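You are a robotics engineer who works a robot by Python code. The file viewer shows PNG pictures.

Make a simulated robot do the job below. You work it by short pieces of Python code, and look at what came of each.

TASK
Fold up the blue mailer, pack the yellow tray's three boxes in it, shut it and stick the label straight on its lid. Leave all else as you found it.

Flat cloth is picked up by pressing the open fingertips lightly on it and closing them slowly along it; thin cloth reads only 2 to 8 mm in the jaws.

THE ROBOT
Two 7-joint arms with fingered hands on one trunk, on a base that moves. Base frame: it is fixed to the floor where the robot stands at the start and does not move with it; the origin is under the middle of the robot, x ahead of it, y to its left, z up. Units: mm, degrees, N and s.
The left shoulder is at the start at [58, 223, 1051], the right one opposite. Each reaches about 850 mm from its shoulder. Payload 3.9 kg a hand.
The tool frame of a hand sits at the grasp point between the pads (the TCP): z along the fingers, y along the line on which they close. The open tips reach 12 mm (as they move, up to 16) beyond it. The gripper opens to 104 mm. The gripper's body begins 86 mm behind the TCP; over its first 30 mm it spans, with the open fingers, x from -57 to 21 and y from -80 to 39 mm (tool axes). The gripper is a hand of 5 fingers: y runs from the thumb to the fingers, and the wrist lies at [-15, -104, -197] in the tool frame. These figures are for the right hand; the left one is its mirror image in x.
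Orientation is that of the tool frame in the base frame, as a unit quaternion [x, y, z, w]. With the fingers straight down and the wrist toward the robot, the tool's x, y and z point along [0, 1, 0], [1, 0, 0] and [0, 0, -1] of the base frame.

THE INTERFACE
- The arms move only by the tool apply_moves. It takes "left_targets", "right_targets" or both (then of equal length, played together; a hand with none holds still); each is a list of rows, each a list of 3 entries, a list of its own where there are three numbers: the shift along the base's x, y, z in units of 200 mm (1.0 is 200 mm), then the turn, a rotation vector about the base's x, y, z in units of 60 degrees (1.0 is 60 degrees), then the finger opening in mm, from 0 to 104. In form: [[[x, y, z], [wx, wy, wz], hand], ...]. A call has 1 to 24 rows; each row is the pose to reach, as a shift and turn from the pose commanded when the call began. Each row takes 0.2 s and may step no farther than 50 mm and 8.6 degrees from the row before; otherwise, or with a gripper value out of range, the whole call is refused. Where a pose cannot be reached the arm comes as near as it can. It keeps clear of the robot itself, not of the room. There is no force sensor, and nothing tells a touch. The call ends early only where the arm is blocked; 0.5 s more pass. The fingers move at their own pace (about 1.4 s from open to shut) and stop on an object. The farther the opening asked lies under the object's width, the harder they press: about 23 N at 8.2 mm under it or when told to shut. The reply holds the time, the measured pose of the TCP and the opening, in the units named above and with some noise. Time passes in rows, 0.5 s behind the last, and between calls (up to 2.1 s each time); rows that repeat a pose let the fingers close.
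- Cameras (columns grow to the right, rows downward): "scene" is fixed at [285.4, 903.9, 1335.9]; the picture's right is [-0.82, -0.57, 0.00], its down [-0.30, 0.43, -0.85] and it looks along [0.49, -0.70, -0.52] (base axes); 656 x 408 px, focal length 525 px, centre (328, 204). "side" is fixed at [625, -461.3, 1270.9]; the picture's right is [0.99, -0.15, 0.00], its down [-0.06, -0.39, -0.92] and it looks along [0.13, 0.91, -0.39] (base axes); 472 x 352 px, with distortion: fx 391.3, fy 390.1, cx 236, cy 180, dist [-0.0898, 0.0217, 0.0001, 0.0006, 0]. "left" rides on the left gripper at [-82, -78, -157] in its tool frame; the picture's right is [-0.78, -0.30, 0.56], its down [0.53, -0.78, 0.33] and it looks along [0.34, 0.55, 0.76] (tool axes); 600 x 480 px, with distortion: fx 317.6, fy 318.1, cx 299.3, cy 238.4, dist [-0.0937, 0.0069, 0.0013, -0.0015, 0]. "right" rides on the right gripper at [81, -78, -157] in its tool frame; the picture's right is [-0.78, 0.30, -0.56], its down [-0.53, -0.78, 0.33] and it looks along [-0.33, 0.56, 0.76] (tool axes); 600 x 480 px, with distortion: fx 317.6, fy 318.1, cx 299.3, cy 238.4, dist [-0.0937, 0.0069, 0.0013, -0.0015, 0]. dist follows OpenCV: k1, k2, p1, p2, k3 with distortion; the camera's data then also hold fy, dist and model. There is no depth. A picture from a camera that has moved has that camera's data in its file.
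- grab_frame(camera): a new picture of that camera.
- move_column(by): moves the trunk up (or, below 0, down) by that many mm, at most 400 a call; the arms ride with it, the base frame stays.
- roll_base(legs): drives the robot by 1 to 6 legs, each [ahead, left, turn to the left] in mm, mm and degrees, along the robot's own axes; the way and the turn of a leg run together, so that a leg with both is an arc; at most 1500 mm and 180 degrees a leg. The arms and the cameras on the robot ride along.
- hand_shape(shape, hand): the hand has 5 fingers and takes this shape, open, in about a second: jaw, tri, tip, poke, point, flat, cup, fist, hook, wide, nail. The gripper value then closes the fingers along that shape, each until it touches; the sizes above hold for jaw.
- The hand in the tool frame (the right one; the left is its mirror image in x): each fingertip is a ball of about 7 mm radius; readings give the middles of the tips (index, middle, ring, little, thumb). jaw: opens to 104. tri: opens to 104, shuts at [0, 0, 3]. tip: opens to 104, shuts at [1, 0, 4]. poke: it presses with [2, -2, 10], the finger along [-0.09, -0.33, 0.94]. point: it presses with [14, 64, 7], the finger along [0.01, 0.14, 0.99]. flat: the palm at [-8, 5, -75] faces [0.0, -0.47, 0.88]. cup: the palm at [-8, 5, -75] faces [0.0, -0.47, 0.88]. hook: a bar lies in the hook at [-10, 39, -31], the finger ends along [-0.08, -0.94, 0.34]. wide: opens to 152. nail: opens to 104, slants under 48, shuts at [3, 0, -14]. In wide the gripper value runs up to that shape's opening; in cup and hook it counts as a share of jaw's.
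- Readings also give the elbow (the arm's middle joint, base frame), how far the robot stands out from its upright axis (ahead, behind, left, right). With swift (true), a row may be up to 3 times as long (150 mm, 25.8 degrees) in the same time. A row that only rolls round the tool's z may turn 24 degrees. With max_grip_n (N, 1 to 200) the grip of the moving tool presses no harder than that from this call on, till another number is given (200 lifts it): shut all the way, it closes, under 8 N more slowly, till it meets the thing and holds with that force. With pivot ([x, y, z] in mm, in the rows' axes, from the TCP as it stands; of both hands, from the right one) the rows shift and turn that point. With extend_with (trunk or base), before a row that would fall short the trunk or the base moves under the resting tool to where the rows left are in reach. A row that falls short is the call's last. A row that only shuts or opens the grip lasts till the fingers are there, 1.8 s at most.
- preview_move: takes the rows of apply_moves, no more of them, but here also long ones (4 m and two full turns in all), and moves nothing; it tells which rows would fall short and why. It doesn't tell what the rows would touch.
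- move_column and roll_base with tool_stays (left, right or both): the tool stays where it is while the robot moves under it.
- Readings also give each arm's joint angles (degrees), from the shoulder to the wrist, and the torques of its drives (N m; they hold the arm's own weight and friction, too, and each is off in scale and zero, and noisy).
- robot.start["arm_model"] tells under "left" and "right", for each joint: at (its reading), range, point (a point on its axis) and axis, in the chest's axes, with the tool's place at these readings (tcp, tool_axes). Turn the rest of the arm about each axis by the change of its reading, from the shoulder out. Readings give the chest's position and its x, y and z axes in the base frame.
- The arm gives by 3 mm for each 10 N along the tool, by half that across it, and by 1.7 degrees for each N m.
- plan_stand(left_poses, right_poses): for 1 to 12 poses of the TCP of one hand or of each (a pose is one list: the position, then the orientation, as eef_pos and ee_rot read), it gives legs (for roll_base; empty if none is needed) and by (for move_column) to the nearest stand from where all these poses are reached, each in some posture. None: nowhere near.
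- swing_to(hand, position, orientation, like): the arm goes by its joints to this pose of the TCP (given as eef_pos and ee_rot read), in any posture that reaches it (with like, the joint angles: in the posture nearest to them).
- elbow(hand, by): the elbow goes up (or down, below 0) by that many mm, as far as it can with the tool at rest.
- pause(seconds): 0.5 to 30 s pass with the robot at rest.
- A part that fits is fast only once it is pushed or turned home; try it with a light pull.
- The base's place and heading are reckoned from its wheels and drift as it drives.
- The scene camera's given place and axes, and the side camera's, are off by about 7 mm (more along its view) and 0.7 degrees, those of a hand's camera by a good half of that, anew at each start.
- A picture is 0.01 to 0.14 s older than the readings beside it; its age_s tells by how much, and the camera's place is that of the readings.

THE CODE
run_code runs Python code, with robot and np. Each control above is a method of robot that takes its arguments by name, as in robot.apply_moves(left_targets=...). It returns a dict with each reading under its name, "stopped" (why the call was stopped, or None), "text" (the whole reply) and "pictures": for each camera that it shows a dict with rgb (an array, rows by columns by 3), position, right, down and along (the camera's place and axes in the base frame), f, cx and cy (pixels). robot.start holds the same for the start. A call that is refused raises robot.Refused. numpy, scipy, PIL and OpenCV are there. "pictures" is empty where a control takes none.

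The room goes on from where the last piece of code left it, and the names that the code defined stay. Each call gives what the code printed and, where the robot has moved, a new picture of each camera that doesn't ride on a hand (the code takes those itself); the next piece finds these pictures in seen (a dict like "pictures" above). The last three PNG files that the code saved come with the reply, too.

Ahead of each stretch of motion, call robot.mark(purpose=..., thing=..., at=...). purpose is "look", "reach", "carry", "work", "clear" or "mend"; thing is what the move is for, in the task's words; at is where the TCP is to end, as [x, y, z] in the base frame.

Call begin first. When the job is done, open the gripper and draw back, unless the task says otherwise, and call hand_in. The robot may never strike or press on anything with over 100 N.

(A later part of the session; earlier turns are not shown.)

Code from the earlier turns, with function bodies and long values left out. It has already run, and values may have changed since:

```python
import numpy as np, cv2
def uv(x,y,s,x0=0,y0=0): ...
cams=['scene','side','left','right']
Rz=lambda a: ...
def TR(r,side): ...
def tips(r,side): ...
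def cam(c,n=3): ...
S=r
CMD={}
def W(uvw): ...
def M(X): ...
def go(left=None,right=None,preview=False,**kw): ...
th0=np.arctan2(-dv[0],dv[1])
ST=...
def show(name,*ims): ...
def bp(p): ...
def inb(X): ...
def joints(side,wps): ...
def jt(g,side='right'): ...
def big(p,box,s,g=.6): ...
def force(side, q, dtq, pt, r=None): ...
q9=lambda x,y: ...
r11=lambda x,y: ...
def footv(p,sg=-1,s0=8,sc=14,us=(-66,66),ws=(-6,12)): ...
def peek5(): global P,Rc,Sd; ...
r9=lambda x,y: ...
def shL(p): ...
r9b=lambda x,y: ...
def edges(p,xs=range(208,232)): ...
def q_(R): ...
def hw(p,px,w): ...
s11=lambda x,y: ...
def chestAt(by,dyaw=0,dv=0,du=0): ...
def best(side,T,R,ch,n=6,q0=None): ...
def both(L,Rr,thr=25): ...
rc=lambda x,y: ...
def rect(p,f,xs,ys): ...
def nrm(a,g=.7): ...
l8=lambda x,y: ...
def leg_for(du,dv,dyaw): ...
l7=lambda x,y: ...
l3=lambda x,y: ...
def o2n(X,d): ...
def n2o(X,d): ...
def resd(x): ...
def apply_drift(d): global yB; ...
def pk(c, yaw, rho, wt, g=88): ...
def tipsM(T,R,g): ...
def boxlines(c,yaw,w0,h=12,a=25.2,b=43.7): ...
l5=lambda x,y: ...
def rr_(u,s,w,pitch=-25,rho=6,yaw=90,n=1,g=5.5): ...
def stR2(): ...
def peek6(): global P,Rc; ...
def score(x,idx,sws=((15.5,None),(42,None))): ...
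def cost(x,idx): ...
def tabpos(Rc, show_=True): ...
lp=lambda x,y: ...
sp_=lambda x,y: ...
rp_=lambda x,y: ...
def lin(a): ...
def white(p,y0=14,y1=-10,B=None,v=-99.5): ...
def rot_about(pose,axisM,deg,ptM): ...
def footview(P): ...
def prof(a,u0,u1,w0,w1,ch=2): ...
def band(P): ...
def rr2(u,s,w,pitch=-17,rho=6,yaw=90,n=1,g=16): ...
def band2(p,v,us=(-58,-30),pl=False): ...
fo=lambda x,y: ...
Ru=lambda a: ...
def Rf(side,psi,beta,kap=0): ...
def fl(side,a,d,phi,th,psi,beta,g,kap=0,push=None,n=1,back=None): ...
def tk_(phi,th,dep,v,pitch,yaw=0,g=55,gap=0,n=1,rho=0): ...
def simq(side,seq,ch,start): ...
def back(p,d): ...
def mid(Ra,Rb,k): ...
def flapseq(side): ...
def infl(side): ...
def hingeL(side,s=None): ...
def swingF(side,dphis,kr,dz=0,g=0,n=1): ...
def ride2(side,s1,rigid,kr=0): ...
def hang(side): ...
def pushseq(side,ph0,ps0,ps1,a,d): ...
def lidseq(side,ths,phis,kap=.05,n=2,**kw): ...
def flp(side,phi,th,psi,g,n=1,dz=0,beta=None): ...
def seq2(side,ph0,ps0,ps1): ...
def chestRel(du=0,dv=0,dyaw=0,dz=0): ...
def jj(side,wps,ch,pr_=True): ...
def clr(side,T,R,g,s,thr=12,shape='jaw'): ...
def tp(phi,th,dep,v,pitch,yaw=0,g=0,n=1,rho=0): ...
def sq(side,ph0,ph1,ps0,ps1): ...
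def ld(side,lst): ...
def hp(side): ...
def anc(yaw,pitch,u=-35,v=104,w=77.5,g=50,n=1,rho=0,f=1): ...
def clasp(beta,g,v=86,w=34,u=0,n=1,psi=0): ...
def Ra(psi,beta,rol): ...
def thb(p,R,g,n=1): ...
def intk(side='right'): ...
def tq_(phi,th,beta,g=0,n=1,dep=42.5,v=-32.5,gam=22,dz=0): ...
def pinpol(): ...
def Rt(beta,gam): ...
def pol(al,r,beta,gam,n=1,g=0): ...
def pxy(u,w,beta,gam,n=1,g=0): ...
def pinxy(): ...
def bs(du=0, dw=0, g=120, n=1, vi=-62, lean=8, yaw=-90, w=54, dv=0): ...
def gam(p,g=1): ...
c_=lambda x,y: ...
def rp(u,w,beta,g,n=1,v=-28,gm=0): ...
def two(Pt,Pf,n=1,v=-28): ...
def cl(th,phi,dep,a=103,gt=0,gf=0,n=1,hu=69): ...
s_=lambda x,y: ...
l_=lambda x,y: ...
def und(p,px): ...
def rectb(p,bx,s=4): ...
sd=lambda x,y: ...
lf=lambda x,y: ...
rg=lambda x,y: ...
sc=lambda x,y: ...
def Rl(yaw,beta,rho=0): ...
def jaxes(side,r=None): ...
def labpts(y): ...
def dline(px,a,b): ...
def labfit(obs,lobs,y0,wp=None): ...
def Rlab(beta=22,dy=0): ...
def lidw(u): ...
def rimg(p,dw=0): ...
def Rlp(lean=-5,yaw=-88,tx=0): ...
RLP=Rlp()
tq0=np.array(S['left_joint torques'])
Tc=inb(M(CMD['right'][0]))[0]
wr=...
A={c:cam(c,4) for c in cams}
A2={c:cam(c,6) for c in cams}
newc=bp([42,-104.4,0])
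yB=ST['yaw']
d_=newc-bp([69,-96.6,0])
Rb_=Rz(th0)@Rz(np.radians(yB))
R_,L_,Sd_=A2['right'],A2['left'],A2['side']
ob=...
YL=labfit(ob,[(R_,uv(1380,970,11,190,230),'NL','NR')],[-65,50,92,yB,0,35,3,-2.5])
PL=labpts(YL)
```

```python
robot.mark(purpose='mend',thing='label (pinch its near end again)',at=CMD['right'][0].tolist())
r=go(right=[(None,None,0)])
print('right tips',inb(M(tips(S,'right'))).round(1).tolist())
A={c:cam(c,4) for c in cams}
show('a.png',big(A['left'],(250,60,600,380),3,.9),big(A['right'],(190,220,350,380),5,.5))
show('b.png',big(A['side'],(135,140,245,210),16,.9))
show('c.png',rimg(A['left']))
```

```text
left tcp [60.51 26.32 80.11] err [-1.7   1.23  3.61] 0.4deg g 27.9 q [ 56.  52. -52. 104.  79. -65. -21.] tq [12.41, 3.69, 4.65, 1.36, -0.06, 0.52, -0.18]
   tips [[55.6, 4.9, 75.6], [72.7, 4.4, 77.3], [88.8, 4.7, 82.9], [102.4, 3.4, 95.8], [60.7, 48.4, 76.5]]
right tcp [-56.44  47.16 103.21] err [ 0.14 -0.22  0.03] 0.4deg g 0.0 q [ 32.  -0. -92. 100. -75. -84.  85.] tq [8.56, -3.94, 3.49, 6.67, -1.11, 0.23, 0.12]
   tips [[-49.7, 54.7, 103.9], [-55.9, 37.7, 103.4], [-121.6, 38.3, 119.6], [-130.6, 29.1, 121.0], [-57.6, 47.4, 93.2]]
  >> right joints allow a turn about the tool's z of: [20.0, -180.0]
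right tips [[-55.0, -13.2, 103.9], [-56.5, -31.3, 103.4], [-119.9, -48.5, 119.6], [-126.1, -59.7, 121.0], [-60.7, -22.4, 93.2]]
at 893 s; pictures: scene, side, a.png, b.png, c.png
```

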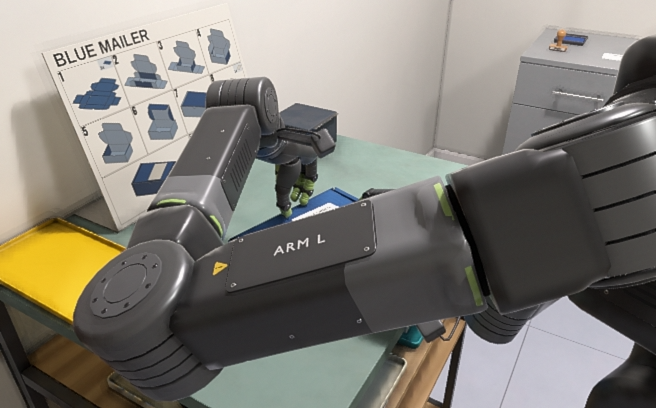

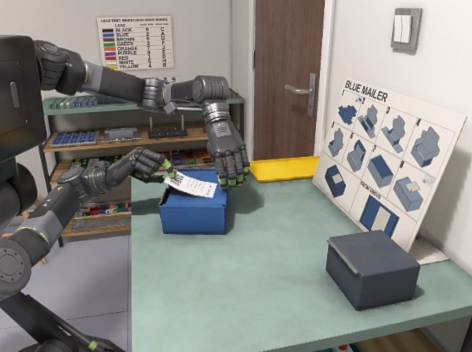

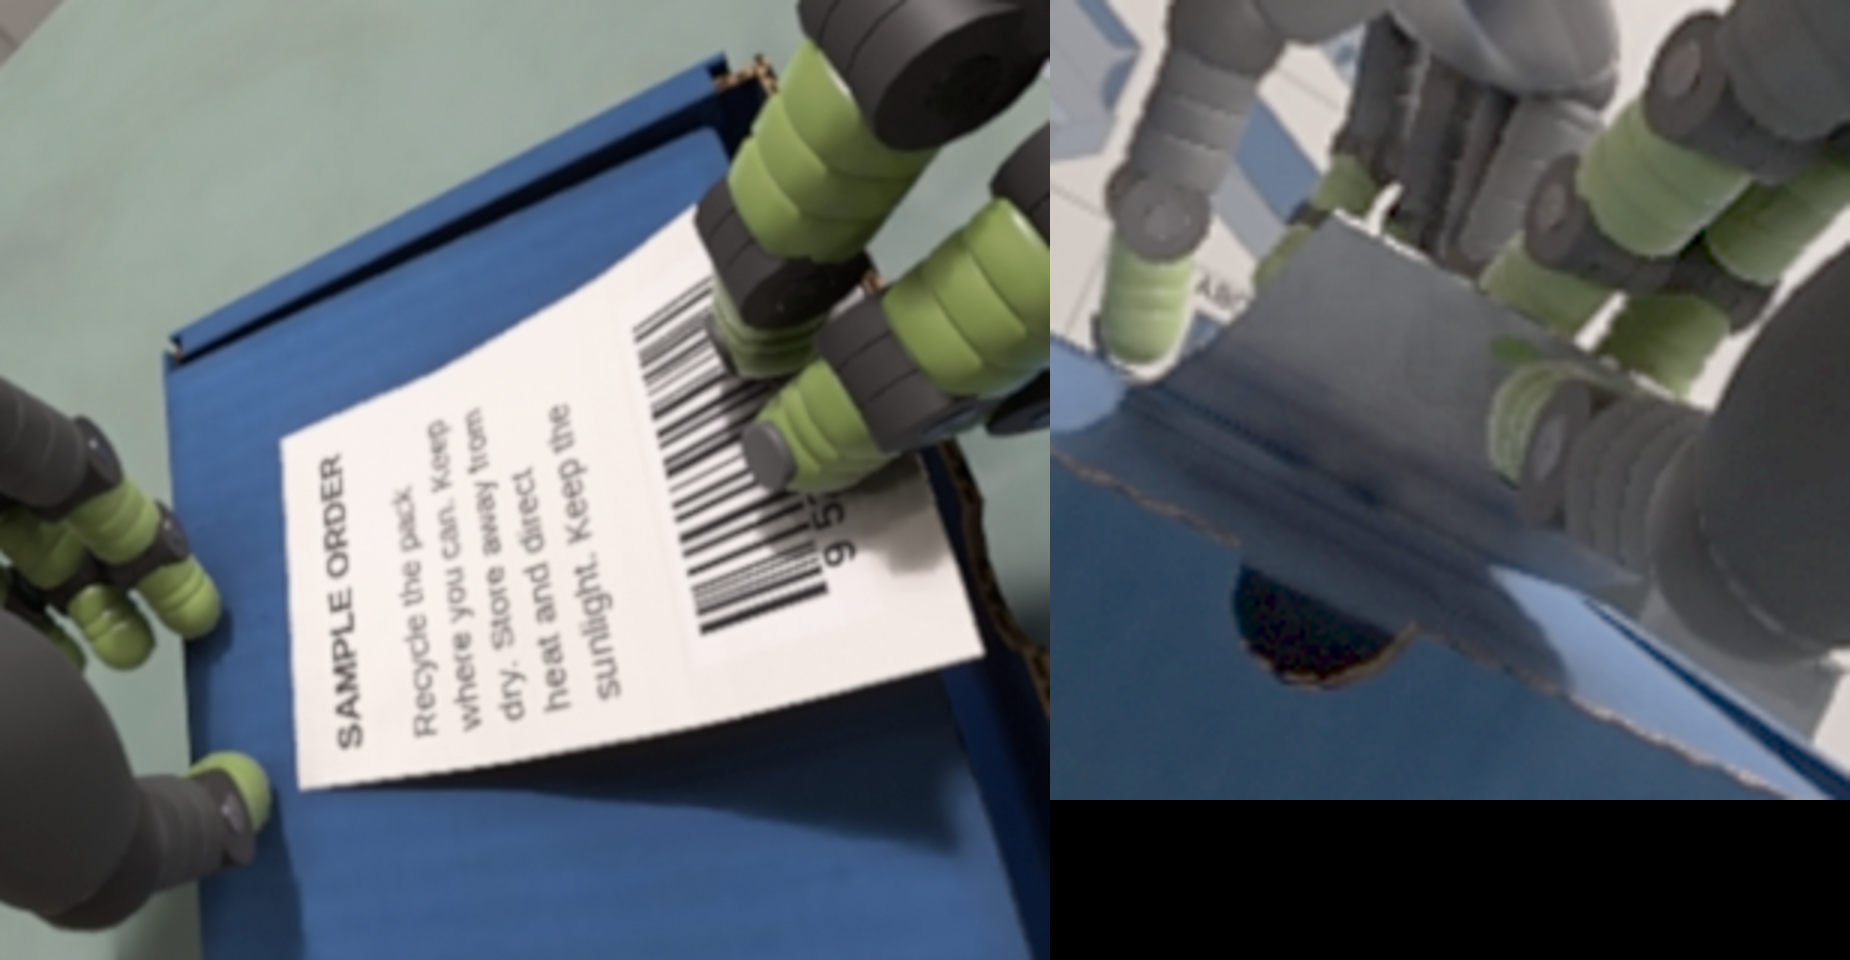

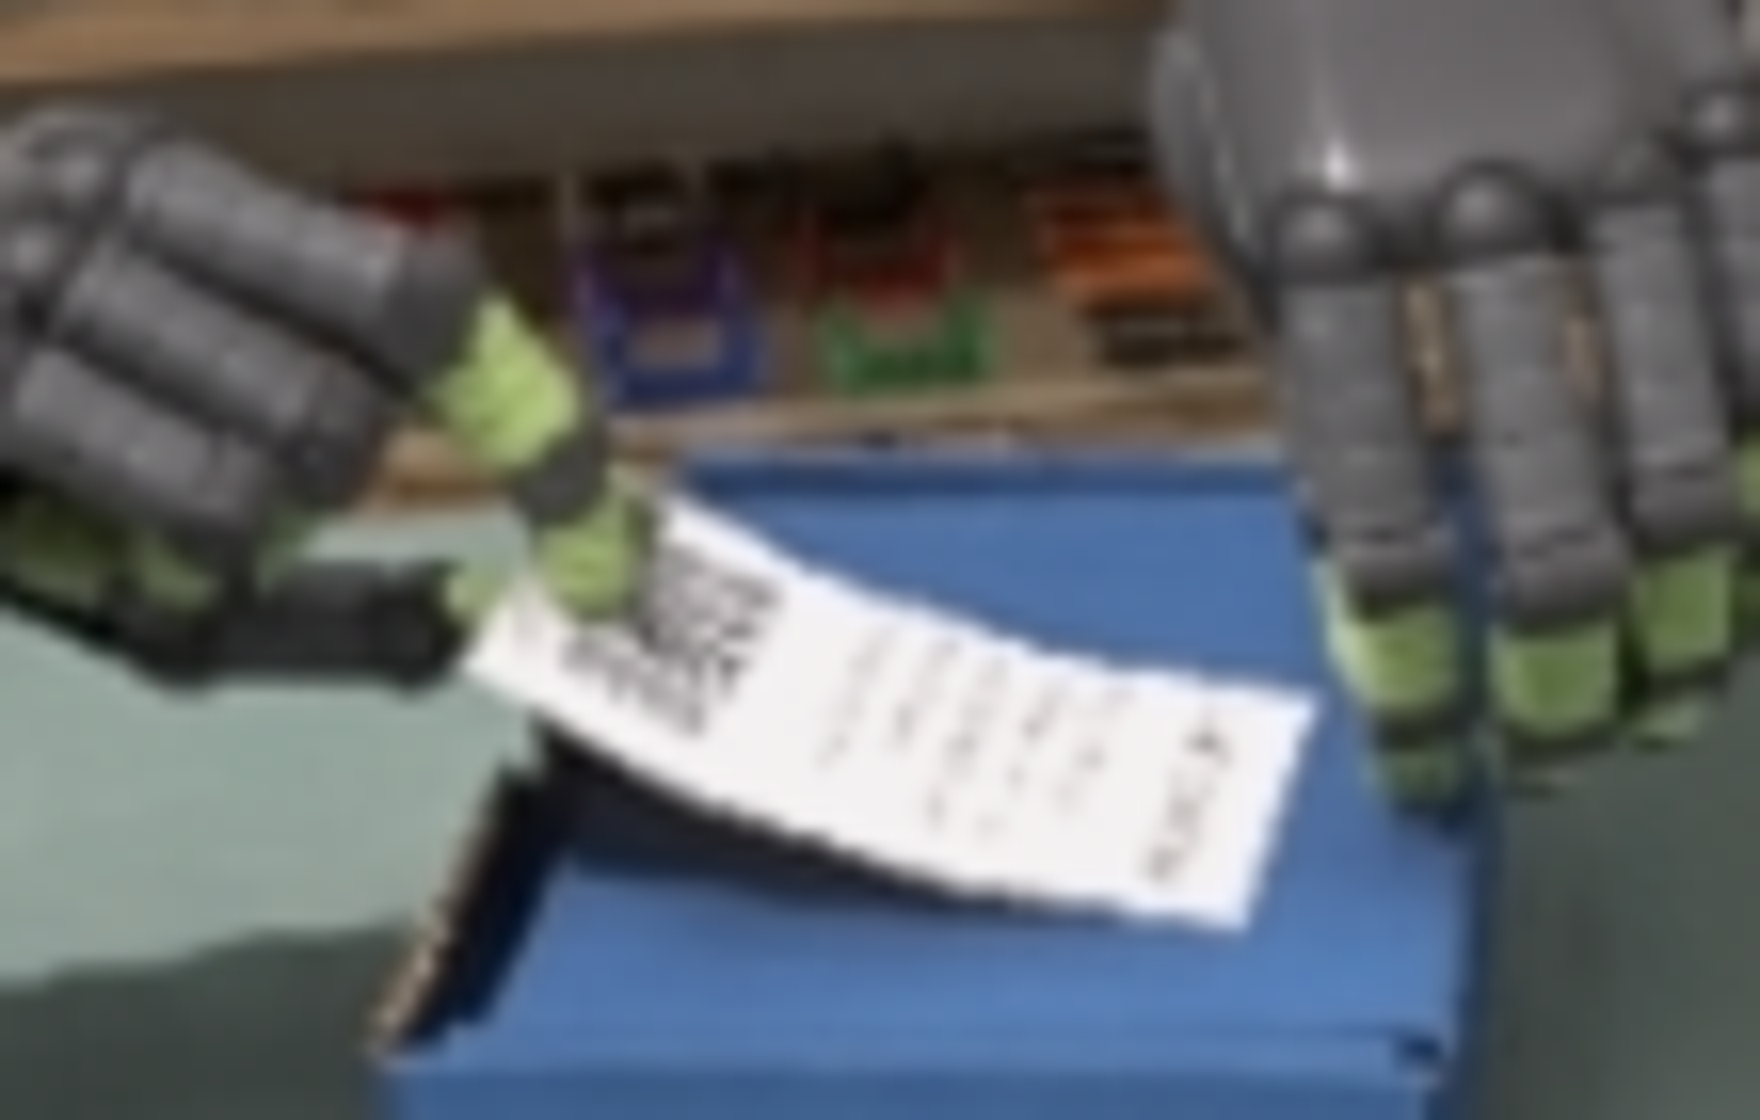

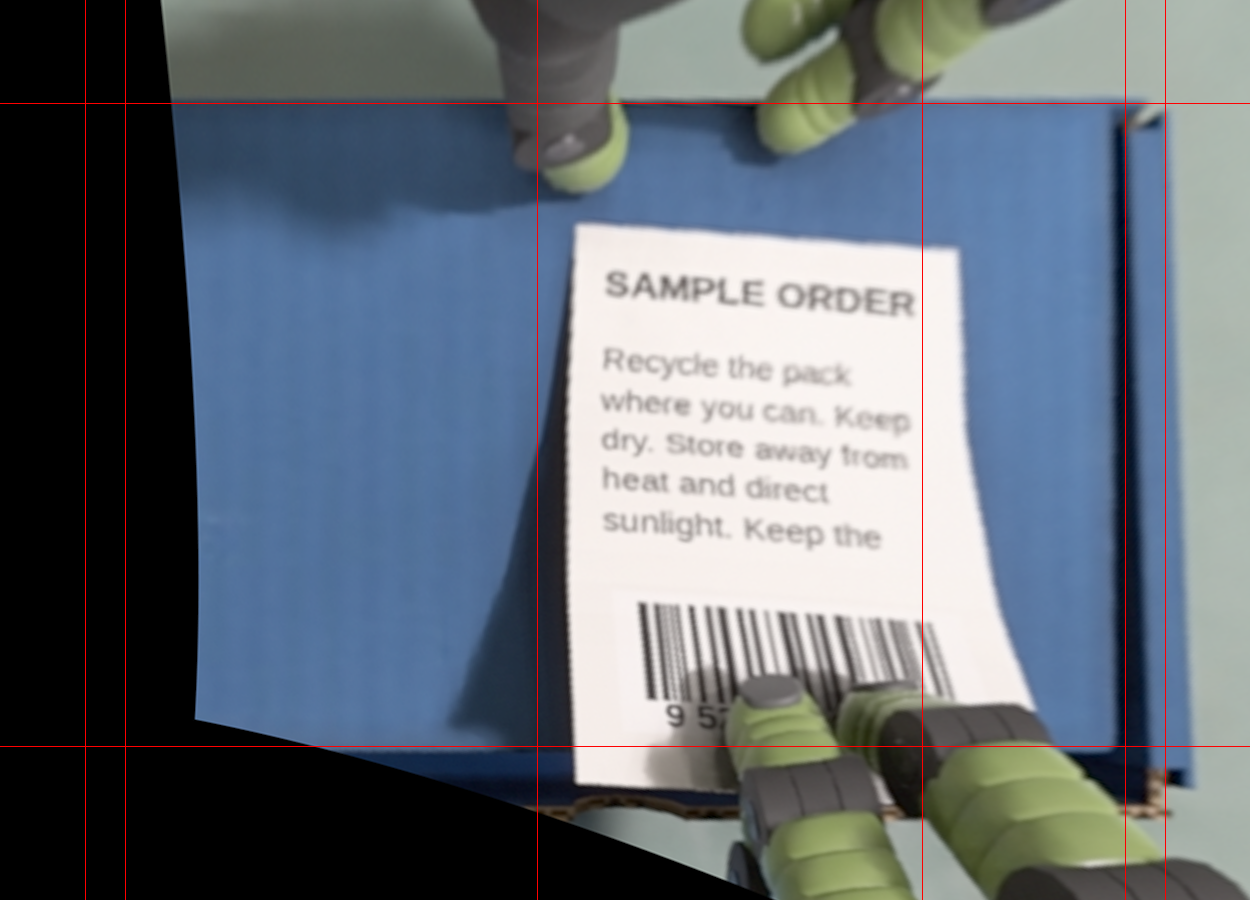

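```python
Tm=inb(M(TR(S,'right')[0]))[0]; Tc=inb(M(CMD['right'][0]))[0]; print(Tm,Tc)
RP3=Rz(np.radians(3.7))@CMD['right'][1]
Te=np.array([-43.2,Tm[1]+.3,90.5])+(Tc-Tm)
Lc=inb(M(CMD['left'][0]))[0]; print(Lc)
TPn=bp([39,-20,92])
wr=[(None,None,None),(None,None,None),(bp(Te),RP3,None,5)]
wl=[(bp(Lc+[0,0,7]),None,None),(bp(Lc+[-1,0,16]),None,None),(TPn,None,None,5)]
robot.mark(purpose='mend',thing='label (slide it back onto its spot)',at=W(bp(Te)).tolist())
r=go(right=wr,left=wl)
print('right tips',inb(M(tips(S,'right'))).round(1).tolist(),'left',inb(M(tips(S,'left'))).round(1).tolist())
A={c:cam(c,4) for c in cams}
show('a.png',big(A['left'],(200,60,600,380),3,.9),big(A['right'],(190,220,350,380),4,.5))
show('b.png',big(A['side'],(135,140,245,240),14,.9))
show('c.png',rimg(A['left']))
```

```text
[-59.52 -22.29 103.21] [-59.71 -22.12 103.18]
[ 60.68 -11.51  76.5 ]
left tcp [39.36 22.01 93.51] err [ 0.33 -0.76  1.51] 0.1deg g 28.9 q [ 57.  54. -52. 110.  78. -65. -16.] tq [14.47, 3.77, 6.96, 2.08, 0.24, 0.99, -0.16]
   tips [[34.8, -0.2, 89.8], [51.6, 0.1, 90.7], [67.7, 0.5, 96.2], [81.4, -0.8, 109.1], [38.7, 44.6, 90.0]]
right tcp [-40.68  43.7   89.31] err [ 0.11  0.44 -1.16] 0.3deg g 0.0 q [ 34.   2. -92.  99. -73. -80.  90.] tq [8.78, -4.49, 3.95, 6.76, -1.0, 0.22, 0.06]
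   tips [[-35.7, 50.7, 89.4], [-38.2, 33.9, 88.2], [-106.9, 30.3, 109.0], [-113.8, 20.3, 109.9], [-41.9, 43.9, 79.3]]
  >> left joints allow a turn about the tool's z of: [170.0, -160.0]
  >> right joints allow a turn about the tool's z of: [30.0, -160.0]
right tips [[-40.5, -13.2, 89.4], [-38.4, -30.1, 88.2], [-103.5, -52.1, 109.0], [-107.5, -63.7, 109.9], [-44.6, -21.5, 79.3]] left [[41.1, -43.2, 89.8], [57.2, -38.5, 90.7], [72.6, -33.7, 96.2], [86.1, -31.2, 109.1], [32.8, 1.0, 90.0]]
at 896 s; pictures: scene, side, a.png, b.png, c.png
```

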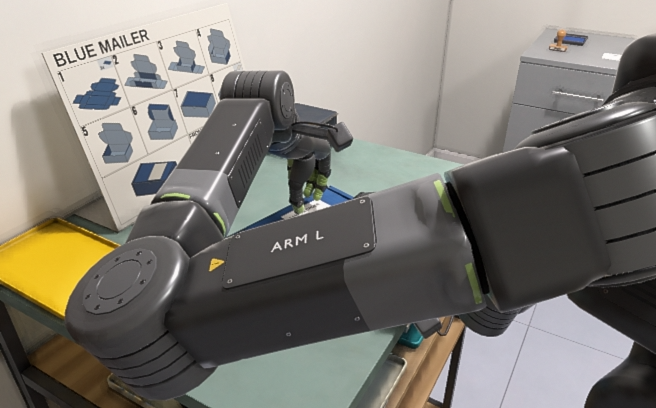

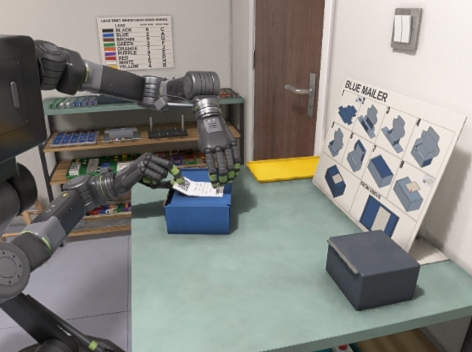

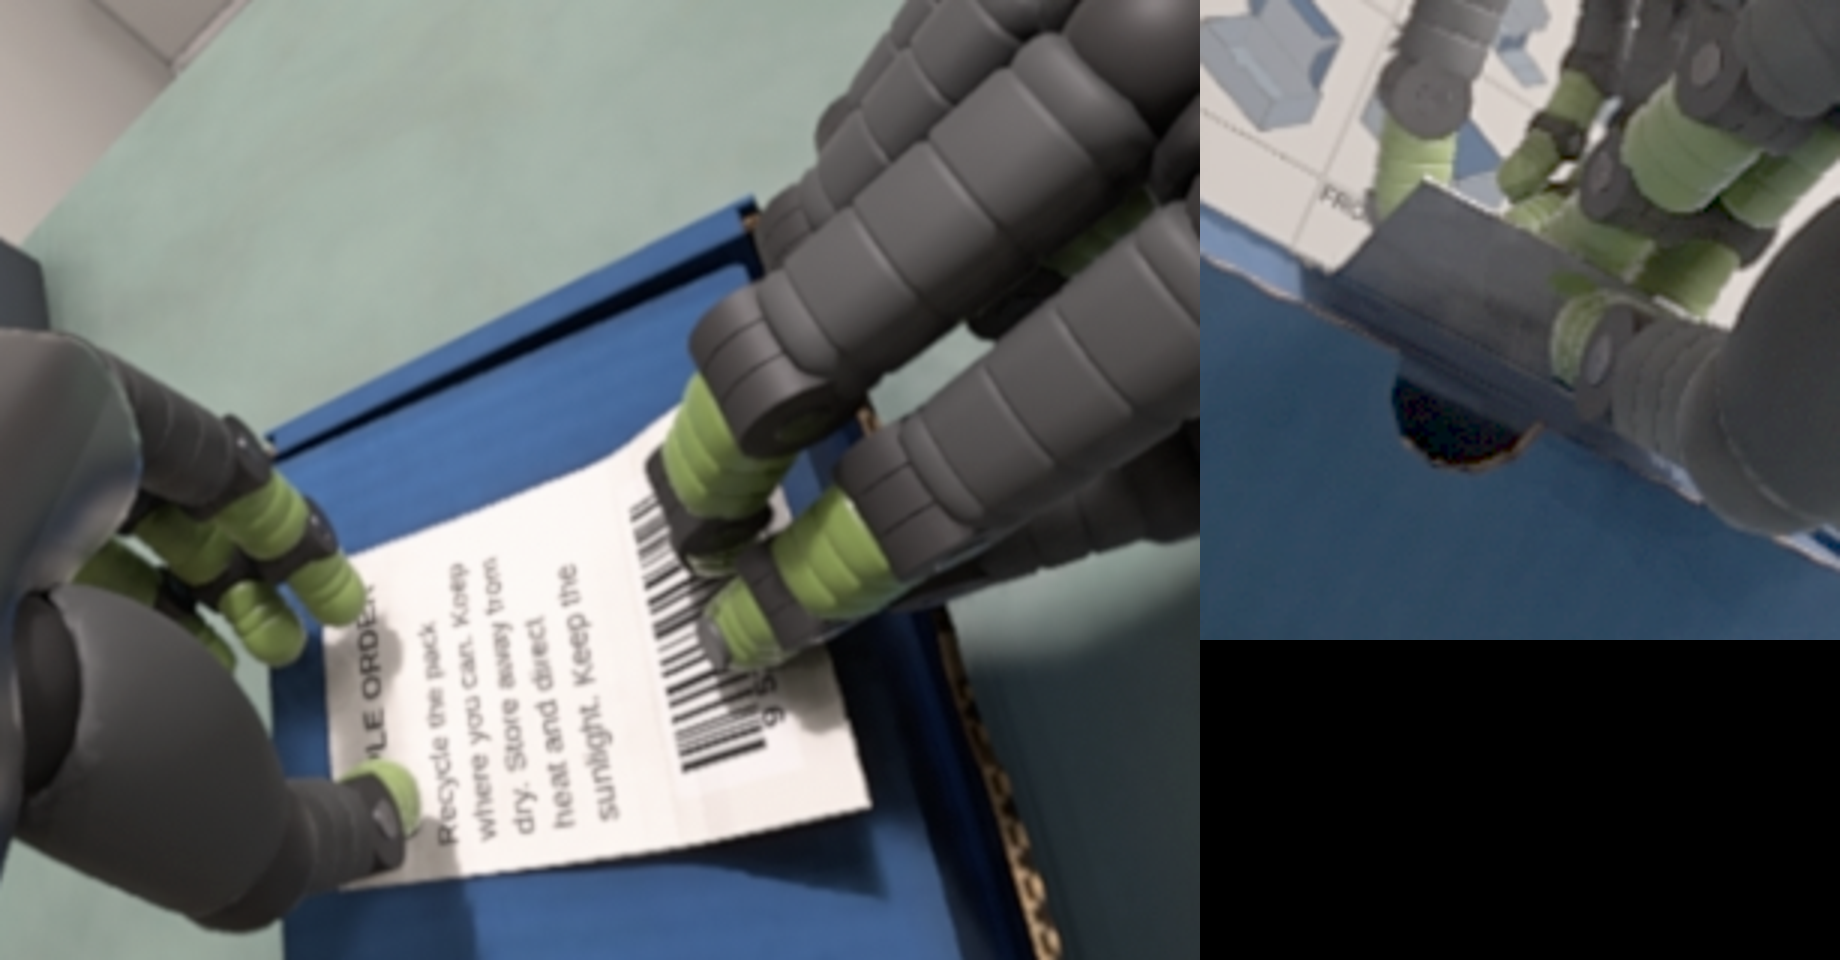

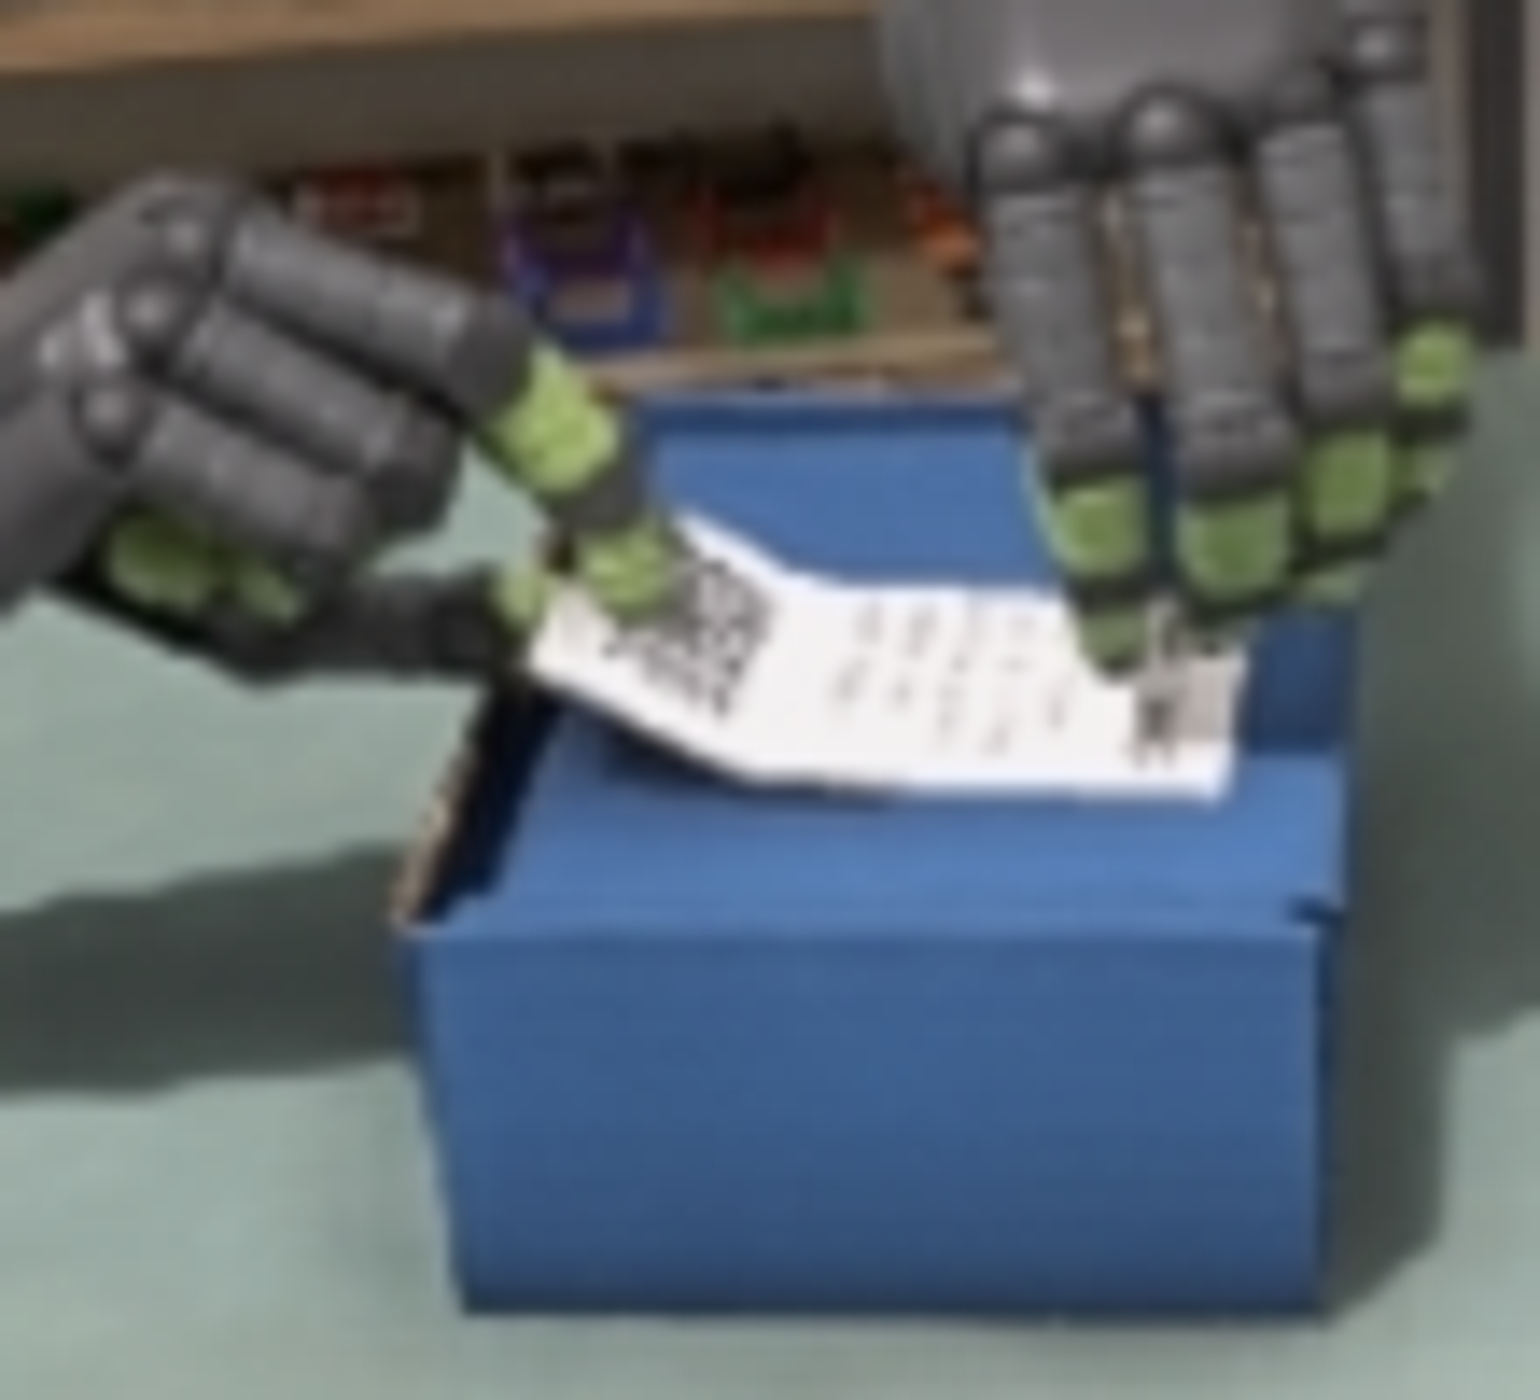

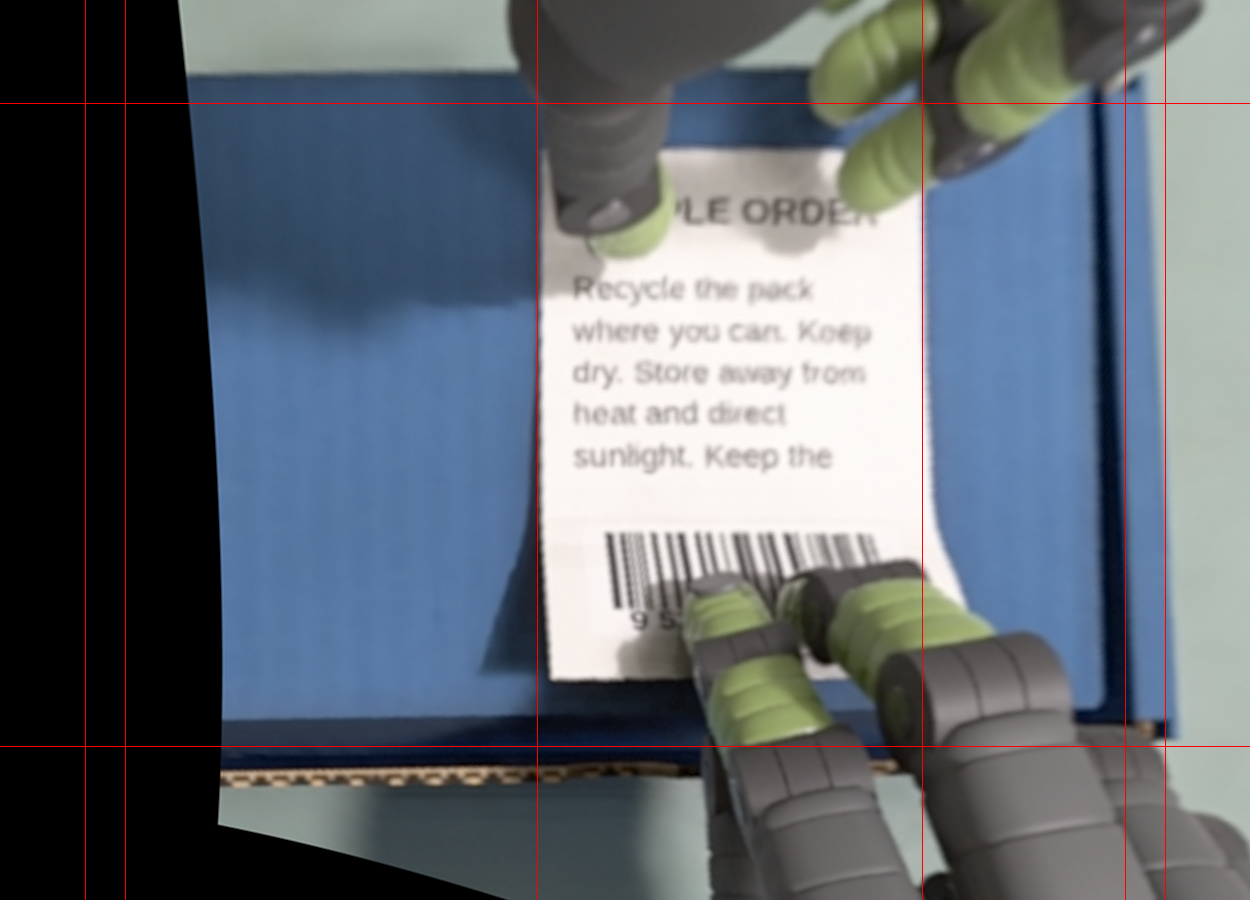

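```python
def shiftbox(uc,vc,dyaw):
    global yB,Rb_
    newc=bp([uc,vc,0]); ST['yaw']+=dyaw; yB=ST['yaw']; d_=newc-bp([69,-96.6,0]); ST['u']+=d_[0]; ST['v']+=d_[1]; Rb_=Rz(th0)@Rz(np.radians(yB)); print(ST['u'],ST['v'],yB)
shiftbox(76.3,-93.0,.65)
show('c.png',rimg(A['left'])); show('b.png',rimg(A['side']))
TB=bp([36,62,92])
wl=[(TB+[0,-14,1],None,None),(TB-[0,0,5],None,None),(TB-[0,0,11],None,None),(TB-[0,0,14],None,None),(TB-[0,0,16.5],None,None)]
print(inb(np.array([TB+Rz(th0).T@RLP@t for t in jt(30,'left')])).round(1)); joints('left',wl)
print(inb(M(TR(S,'right')[0])),inb(M(CMD['right'][0])))
```

```text
13.62074805033308 53.587024940988044 -15.011237327002721
[[ 37.   39.2  88.3]
 [ 53.2  44.2  89.4]
 [ 68.7  48.   94.8]
 [ 81.9  51.8 110.1]
 [ 29.5  84.   88.8]]
0 [58, 58, -55, 109, 83, -62, -20] 0.0 [-75. 430. 242.]
1 [58, 62, -55, 108, 86, -61, -24] 0.0 [-83. 446. 250.]
2 [56, 64, -53, 107, 89, -61, -29] 0.0 [-92. 459. 254.]
3 [53, 66, -51, 107, 90, -60, -31] 0.0 [-100.  469.  254.]
4 [51, 66, -50, 107, 90, -60, -31] 0.0 [-101.  469.  250.]
5 [50, 66, -49, 107, 89, -60, -31] 0.0 [-102.  468.  248.]
6 [50, 65, -49, 107, 89, -60, -32] 0.0 [-102.  468.  246.]
[[-49.89 -23.61  89.31]] [[-49.88 -24.06  90.47]]
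at 896 s; pictures: c.png, b.png
```

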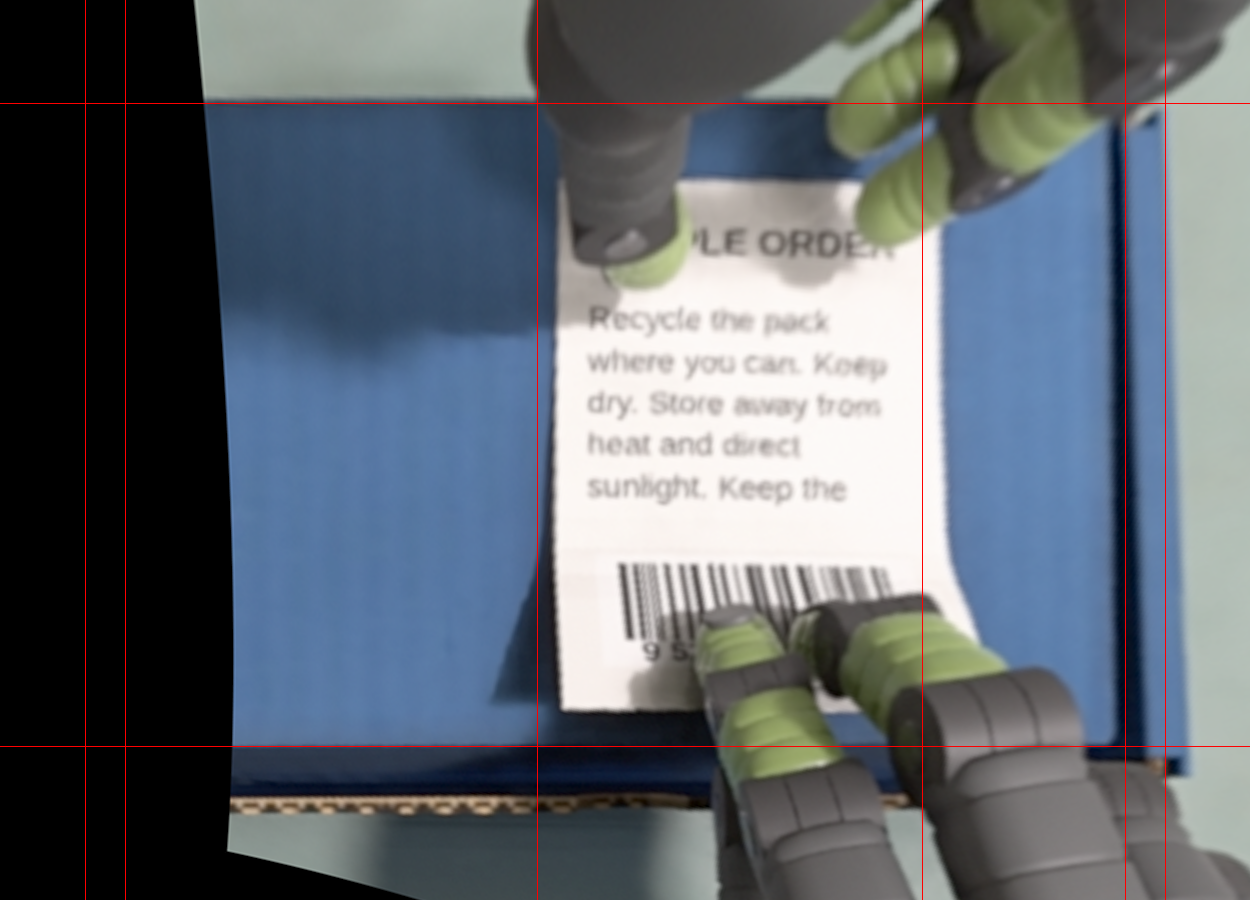

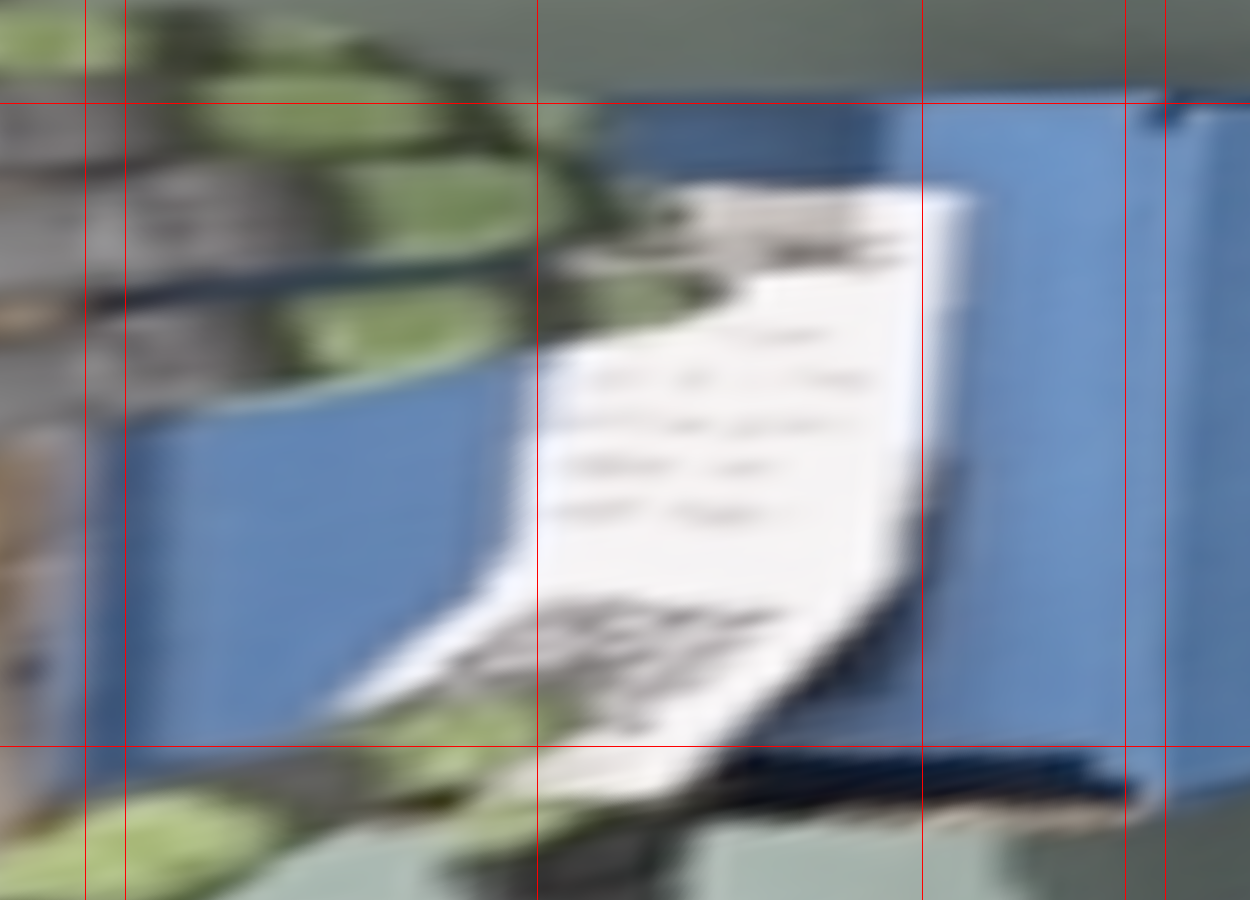

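```python
robot.mark(purpose='mend',thing='mailer (hold it beside the label)',at=W(TB-[0,0,16.5]).tolist())
tq0=np.array(S['left_joint torques'])
r=go(left=wl)
Tc=inb(M(CMD['right'][0]))[0]
robot.mark(purpose='mend',thing='label (lift it to lay it anew)',at=W(bp(Tc+[5.5,0,18.5])).tolist())
r=go(right=[(bp(Tc+[1.4,0,6]),None,None),(bp(Tc+[3.2,0,12]),None,None),(bp(Tc+[5.5,0,18.5]),None,None)])
print('right tips',inb(M(tips(S,'right'))).round(1).tolist(),'left',inb(M(tips(S,'left'))).round(1).tolist())
A={c:cam(c,4) for c in cams}
show('a.png',big(A['left'],(200,20,600,380),3,.9),big(A['right'],(190,220,350,380),4,.5))
show('b.png',big(A['side'],(135,140,245,240),14,.9))
show('c.png',rimg(A['left']))
```

```text
left tcp [ 63.48 104.55  79.71] err [-0.97  0.41  4.21] 0.4deg g 28.9 q [ 50.  65. -48. 108.  88. -60. -30.] tq [9.05, 5.72, 4.53, 0.49, -0.07, 0.56, -0.32]
   tips [[58.9, 82.4, 76.1], [75.7, 82.6, 77.1], [91.8, 83.0, 82.7], [105.4, 81.9, 95.6], [62.8, 127.2, 76.1]]
right tcp [-41.79  43.6   91.31] err [-1.01  0.33  0.84] 0.3deg g 0.0 q [ 34.   2. -92.  99. -73. -80.  90.] tq [8.23, -4.22, 3.67, 6.93, -1.13, 0.05, 0.06]
   tips [[-36.8, 50.6, 91.4], [-39.4, 33.8, 90.2], [-108.0, 30.2, 111.0], [-114.9, 20.2, 111.9], [-43.0, 43.8, 81.3]]
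  >> left joints allow a turn about the tool's z of: [160.0, -170.0]
left tcp [ 63.99 104.61  79.41] err [-0.47  0.46  3.91] 0.3deg g 31.9 q [ 50.  65. -48. 108.  88. -61. -30.] tq [9.95, 5.68, 4.61, 0.95, 0.11, 0.33, -0.17]
   tips [[59.5, 83.0, 76.0], [76.2, 82.7, 76.7], [92.3, 83.1, 82.2], [105.9, 81.8, 95.1], [63.3, 127.2, 75.9]]
right tcp [-35.47  42.45 107.31] err [ 0.01  0.61 -1.66] 0.2deg g 0.0 q [ 35.   1. -90. 100. -71. -79.  87.] tq [8.92, -5.04, 3.26, 7.64, -1.43, 0.29, 0.21]
   tips [[-30.5, 49.5, 107.4], [-33.0, 32.7, 106.2], [-101.6, 29.2, 127.1], [-108.6, 19.1, 128.0], [-36.7, 42.6, 97.3]]
  >> right joints allow a turn about the tool's z of: [30.0, -150.0]
right tips [[-41.5, -15.4, 107.4], [-39.7, -32.3, 106.2], [-105.0, -53.4, 127.1], [-109.1, -65.0, 128.0], [-45.8, -23.6, 97.3]] left [[36.7, 40.2, 76.0], [52.9, 44.3, 76.7], [68.3, 48.9, 82.2], [81.9, 51.2, 95.1], [28.9, 84.0, 75.9]]
at 898 s; pictures: scene, side, a.png, b.png, c.png
```

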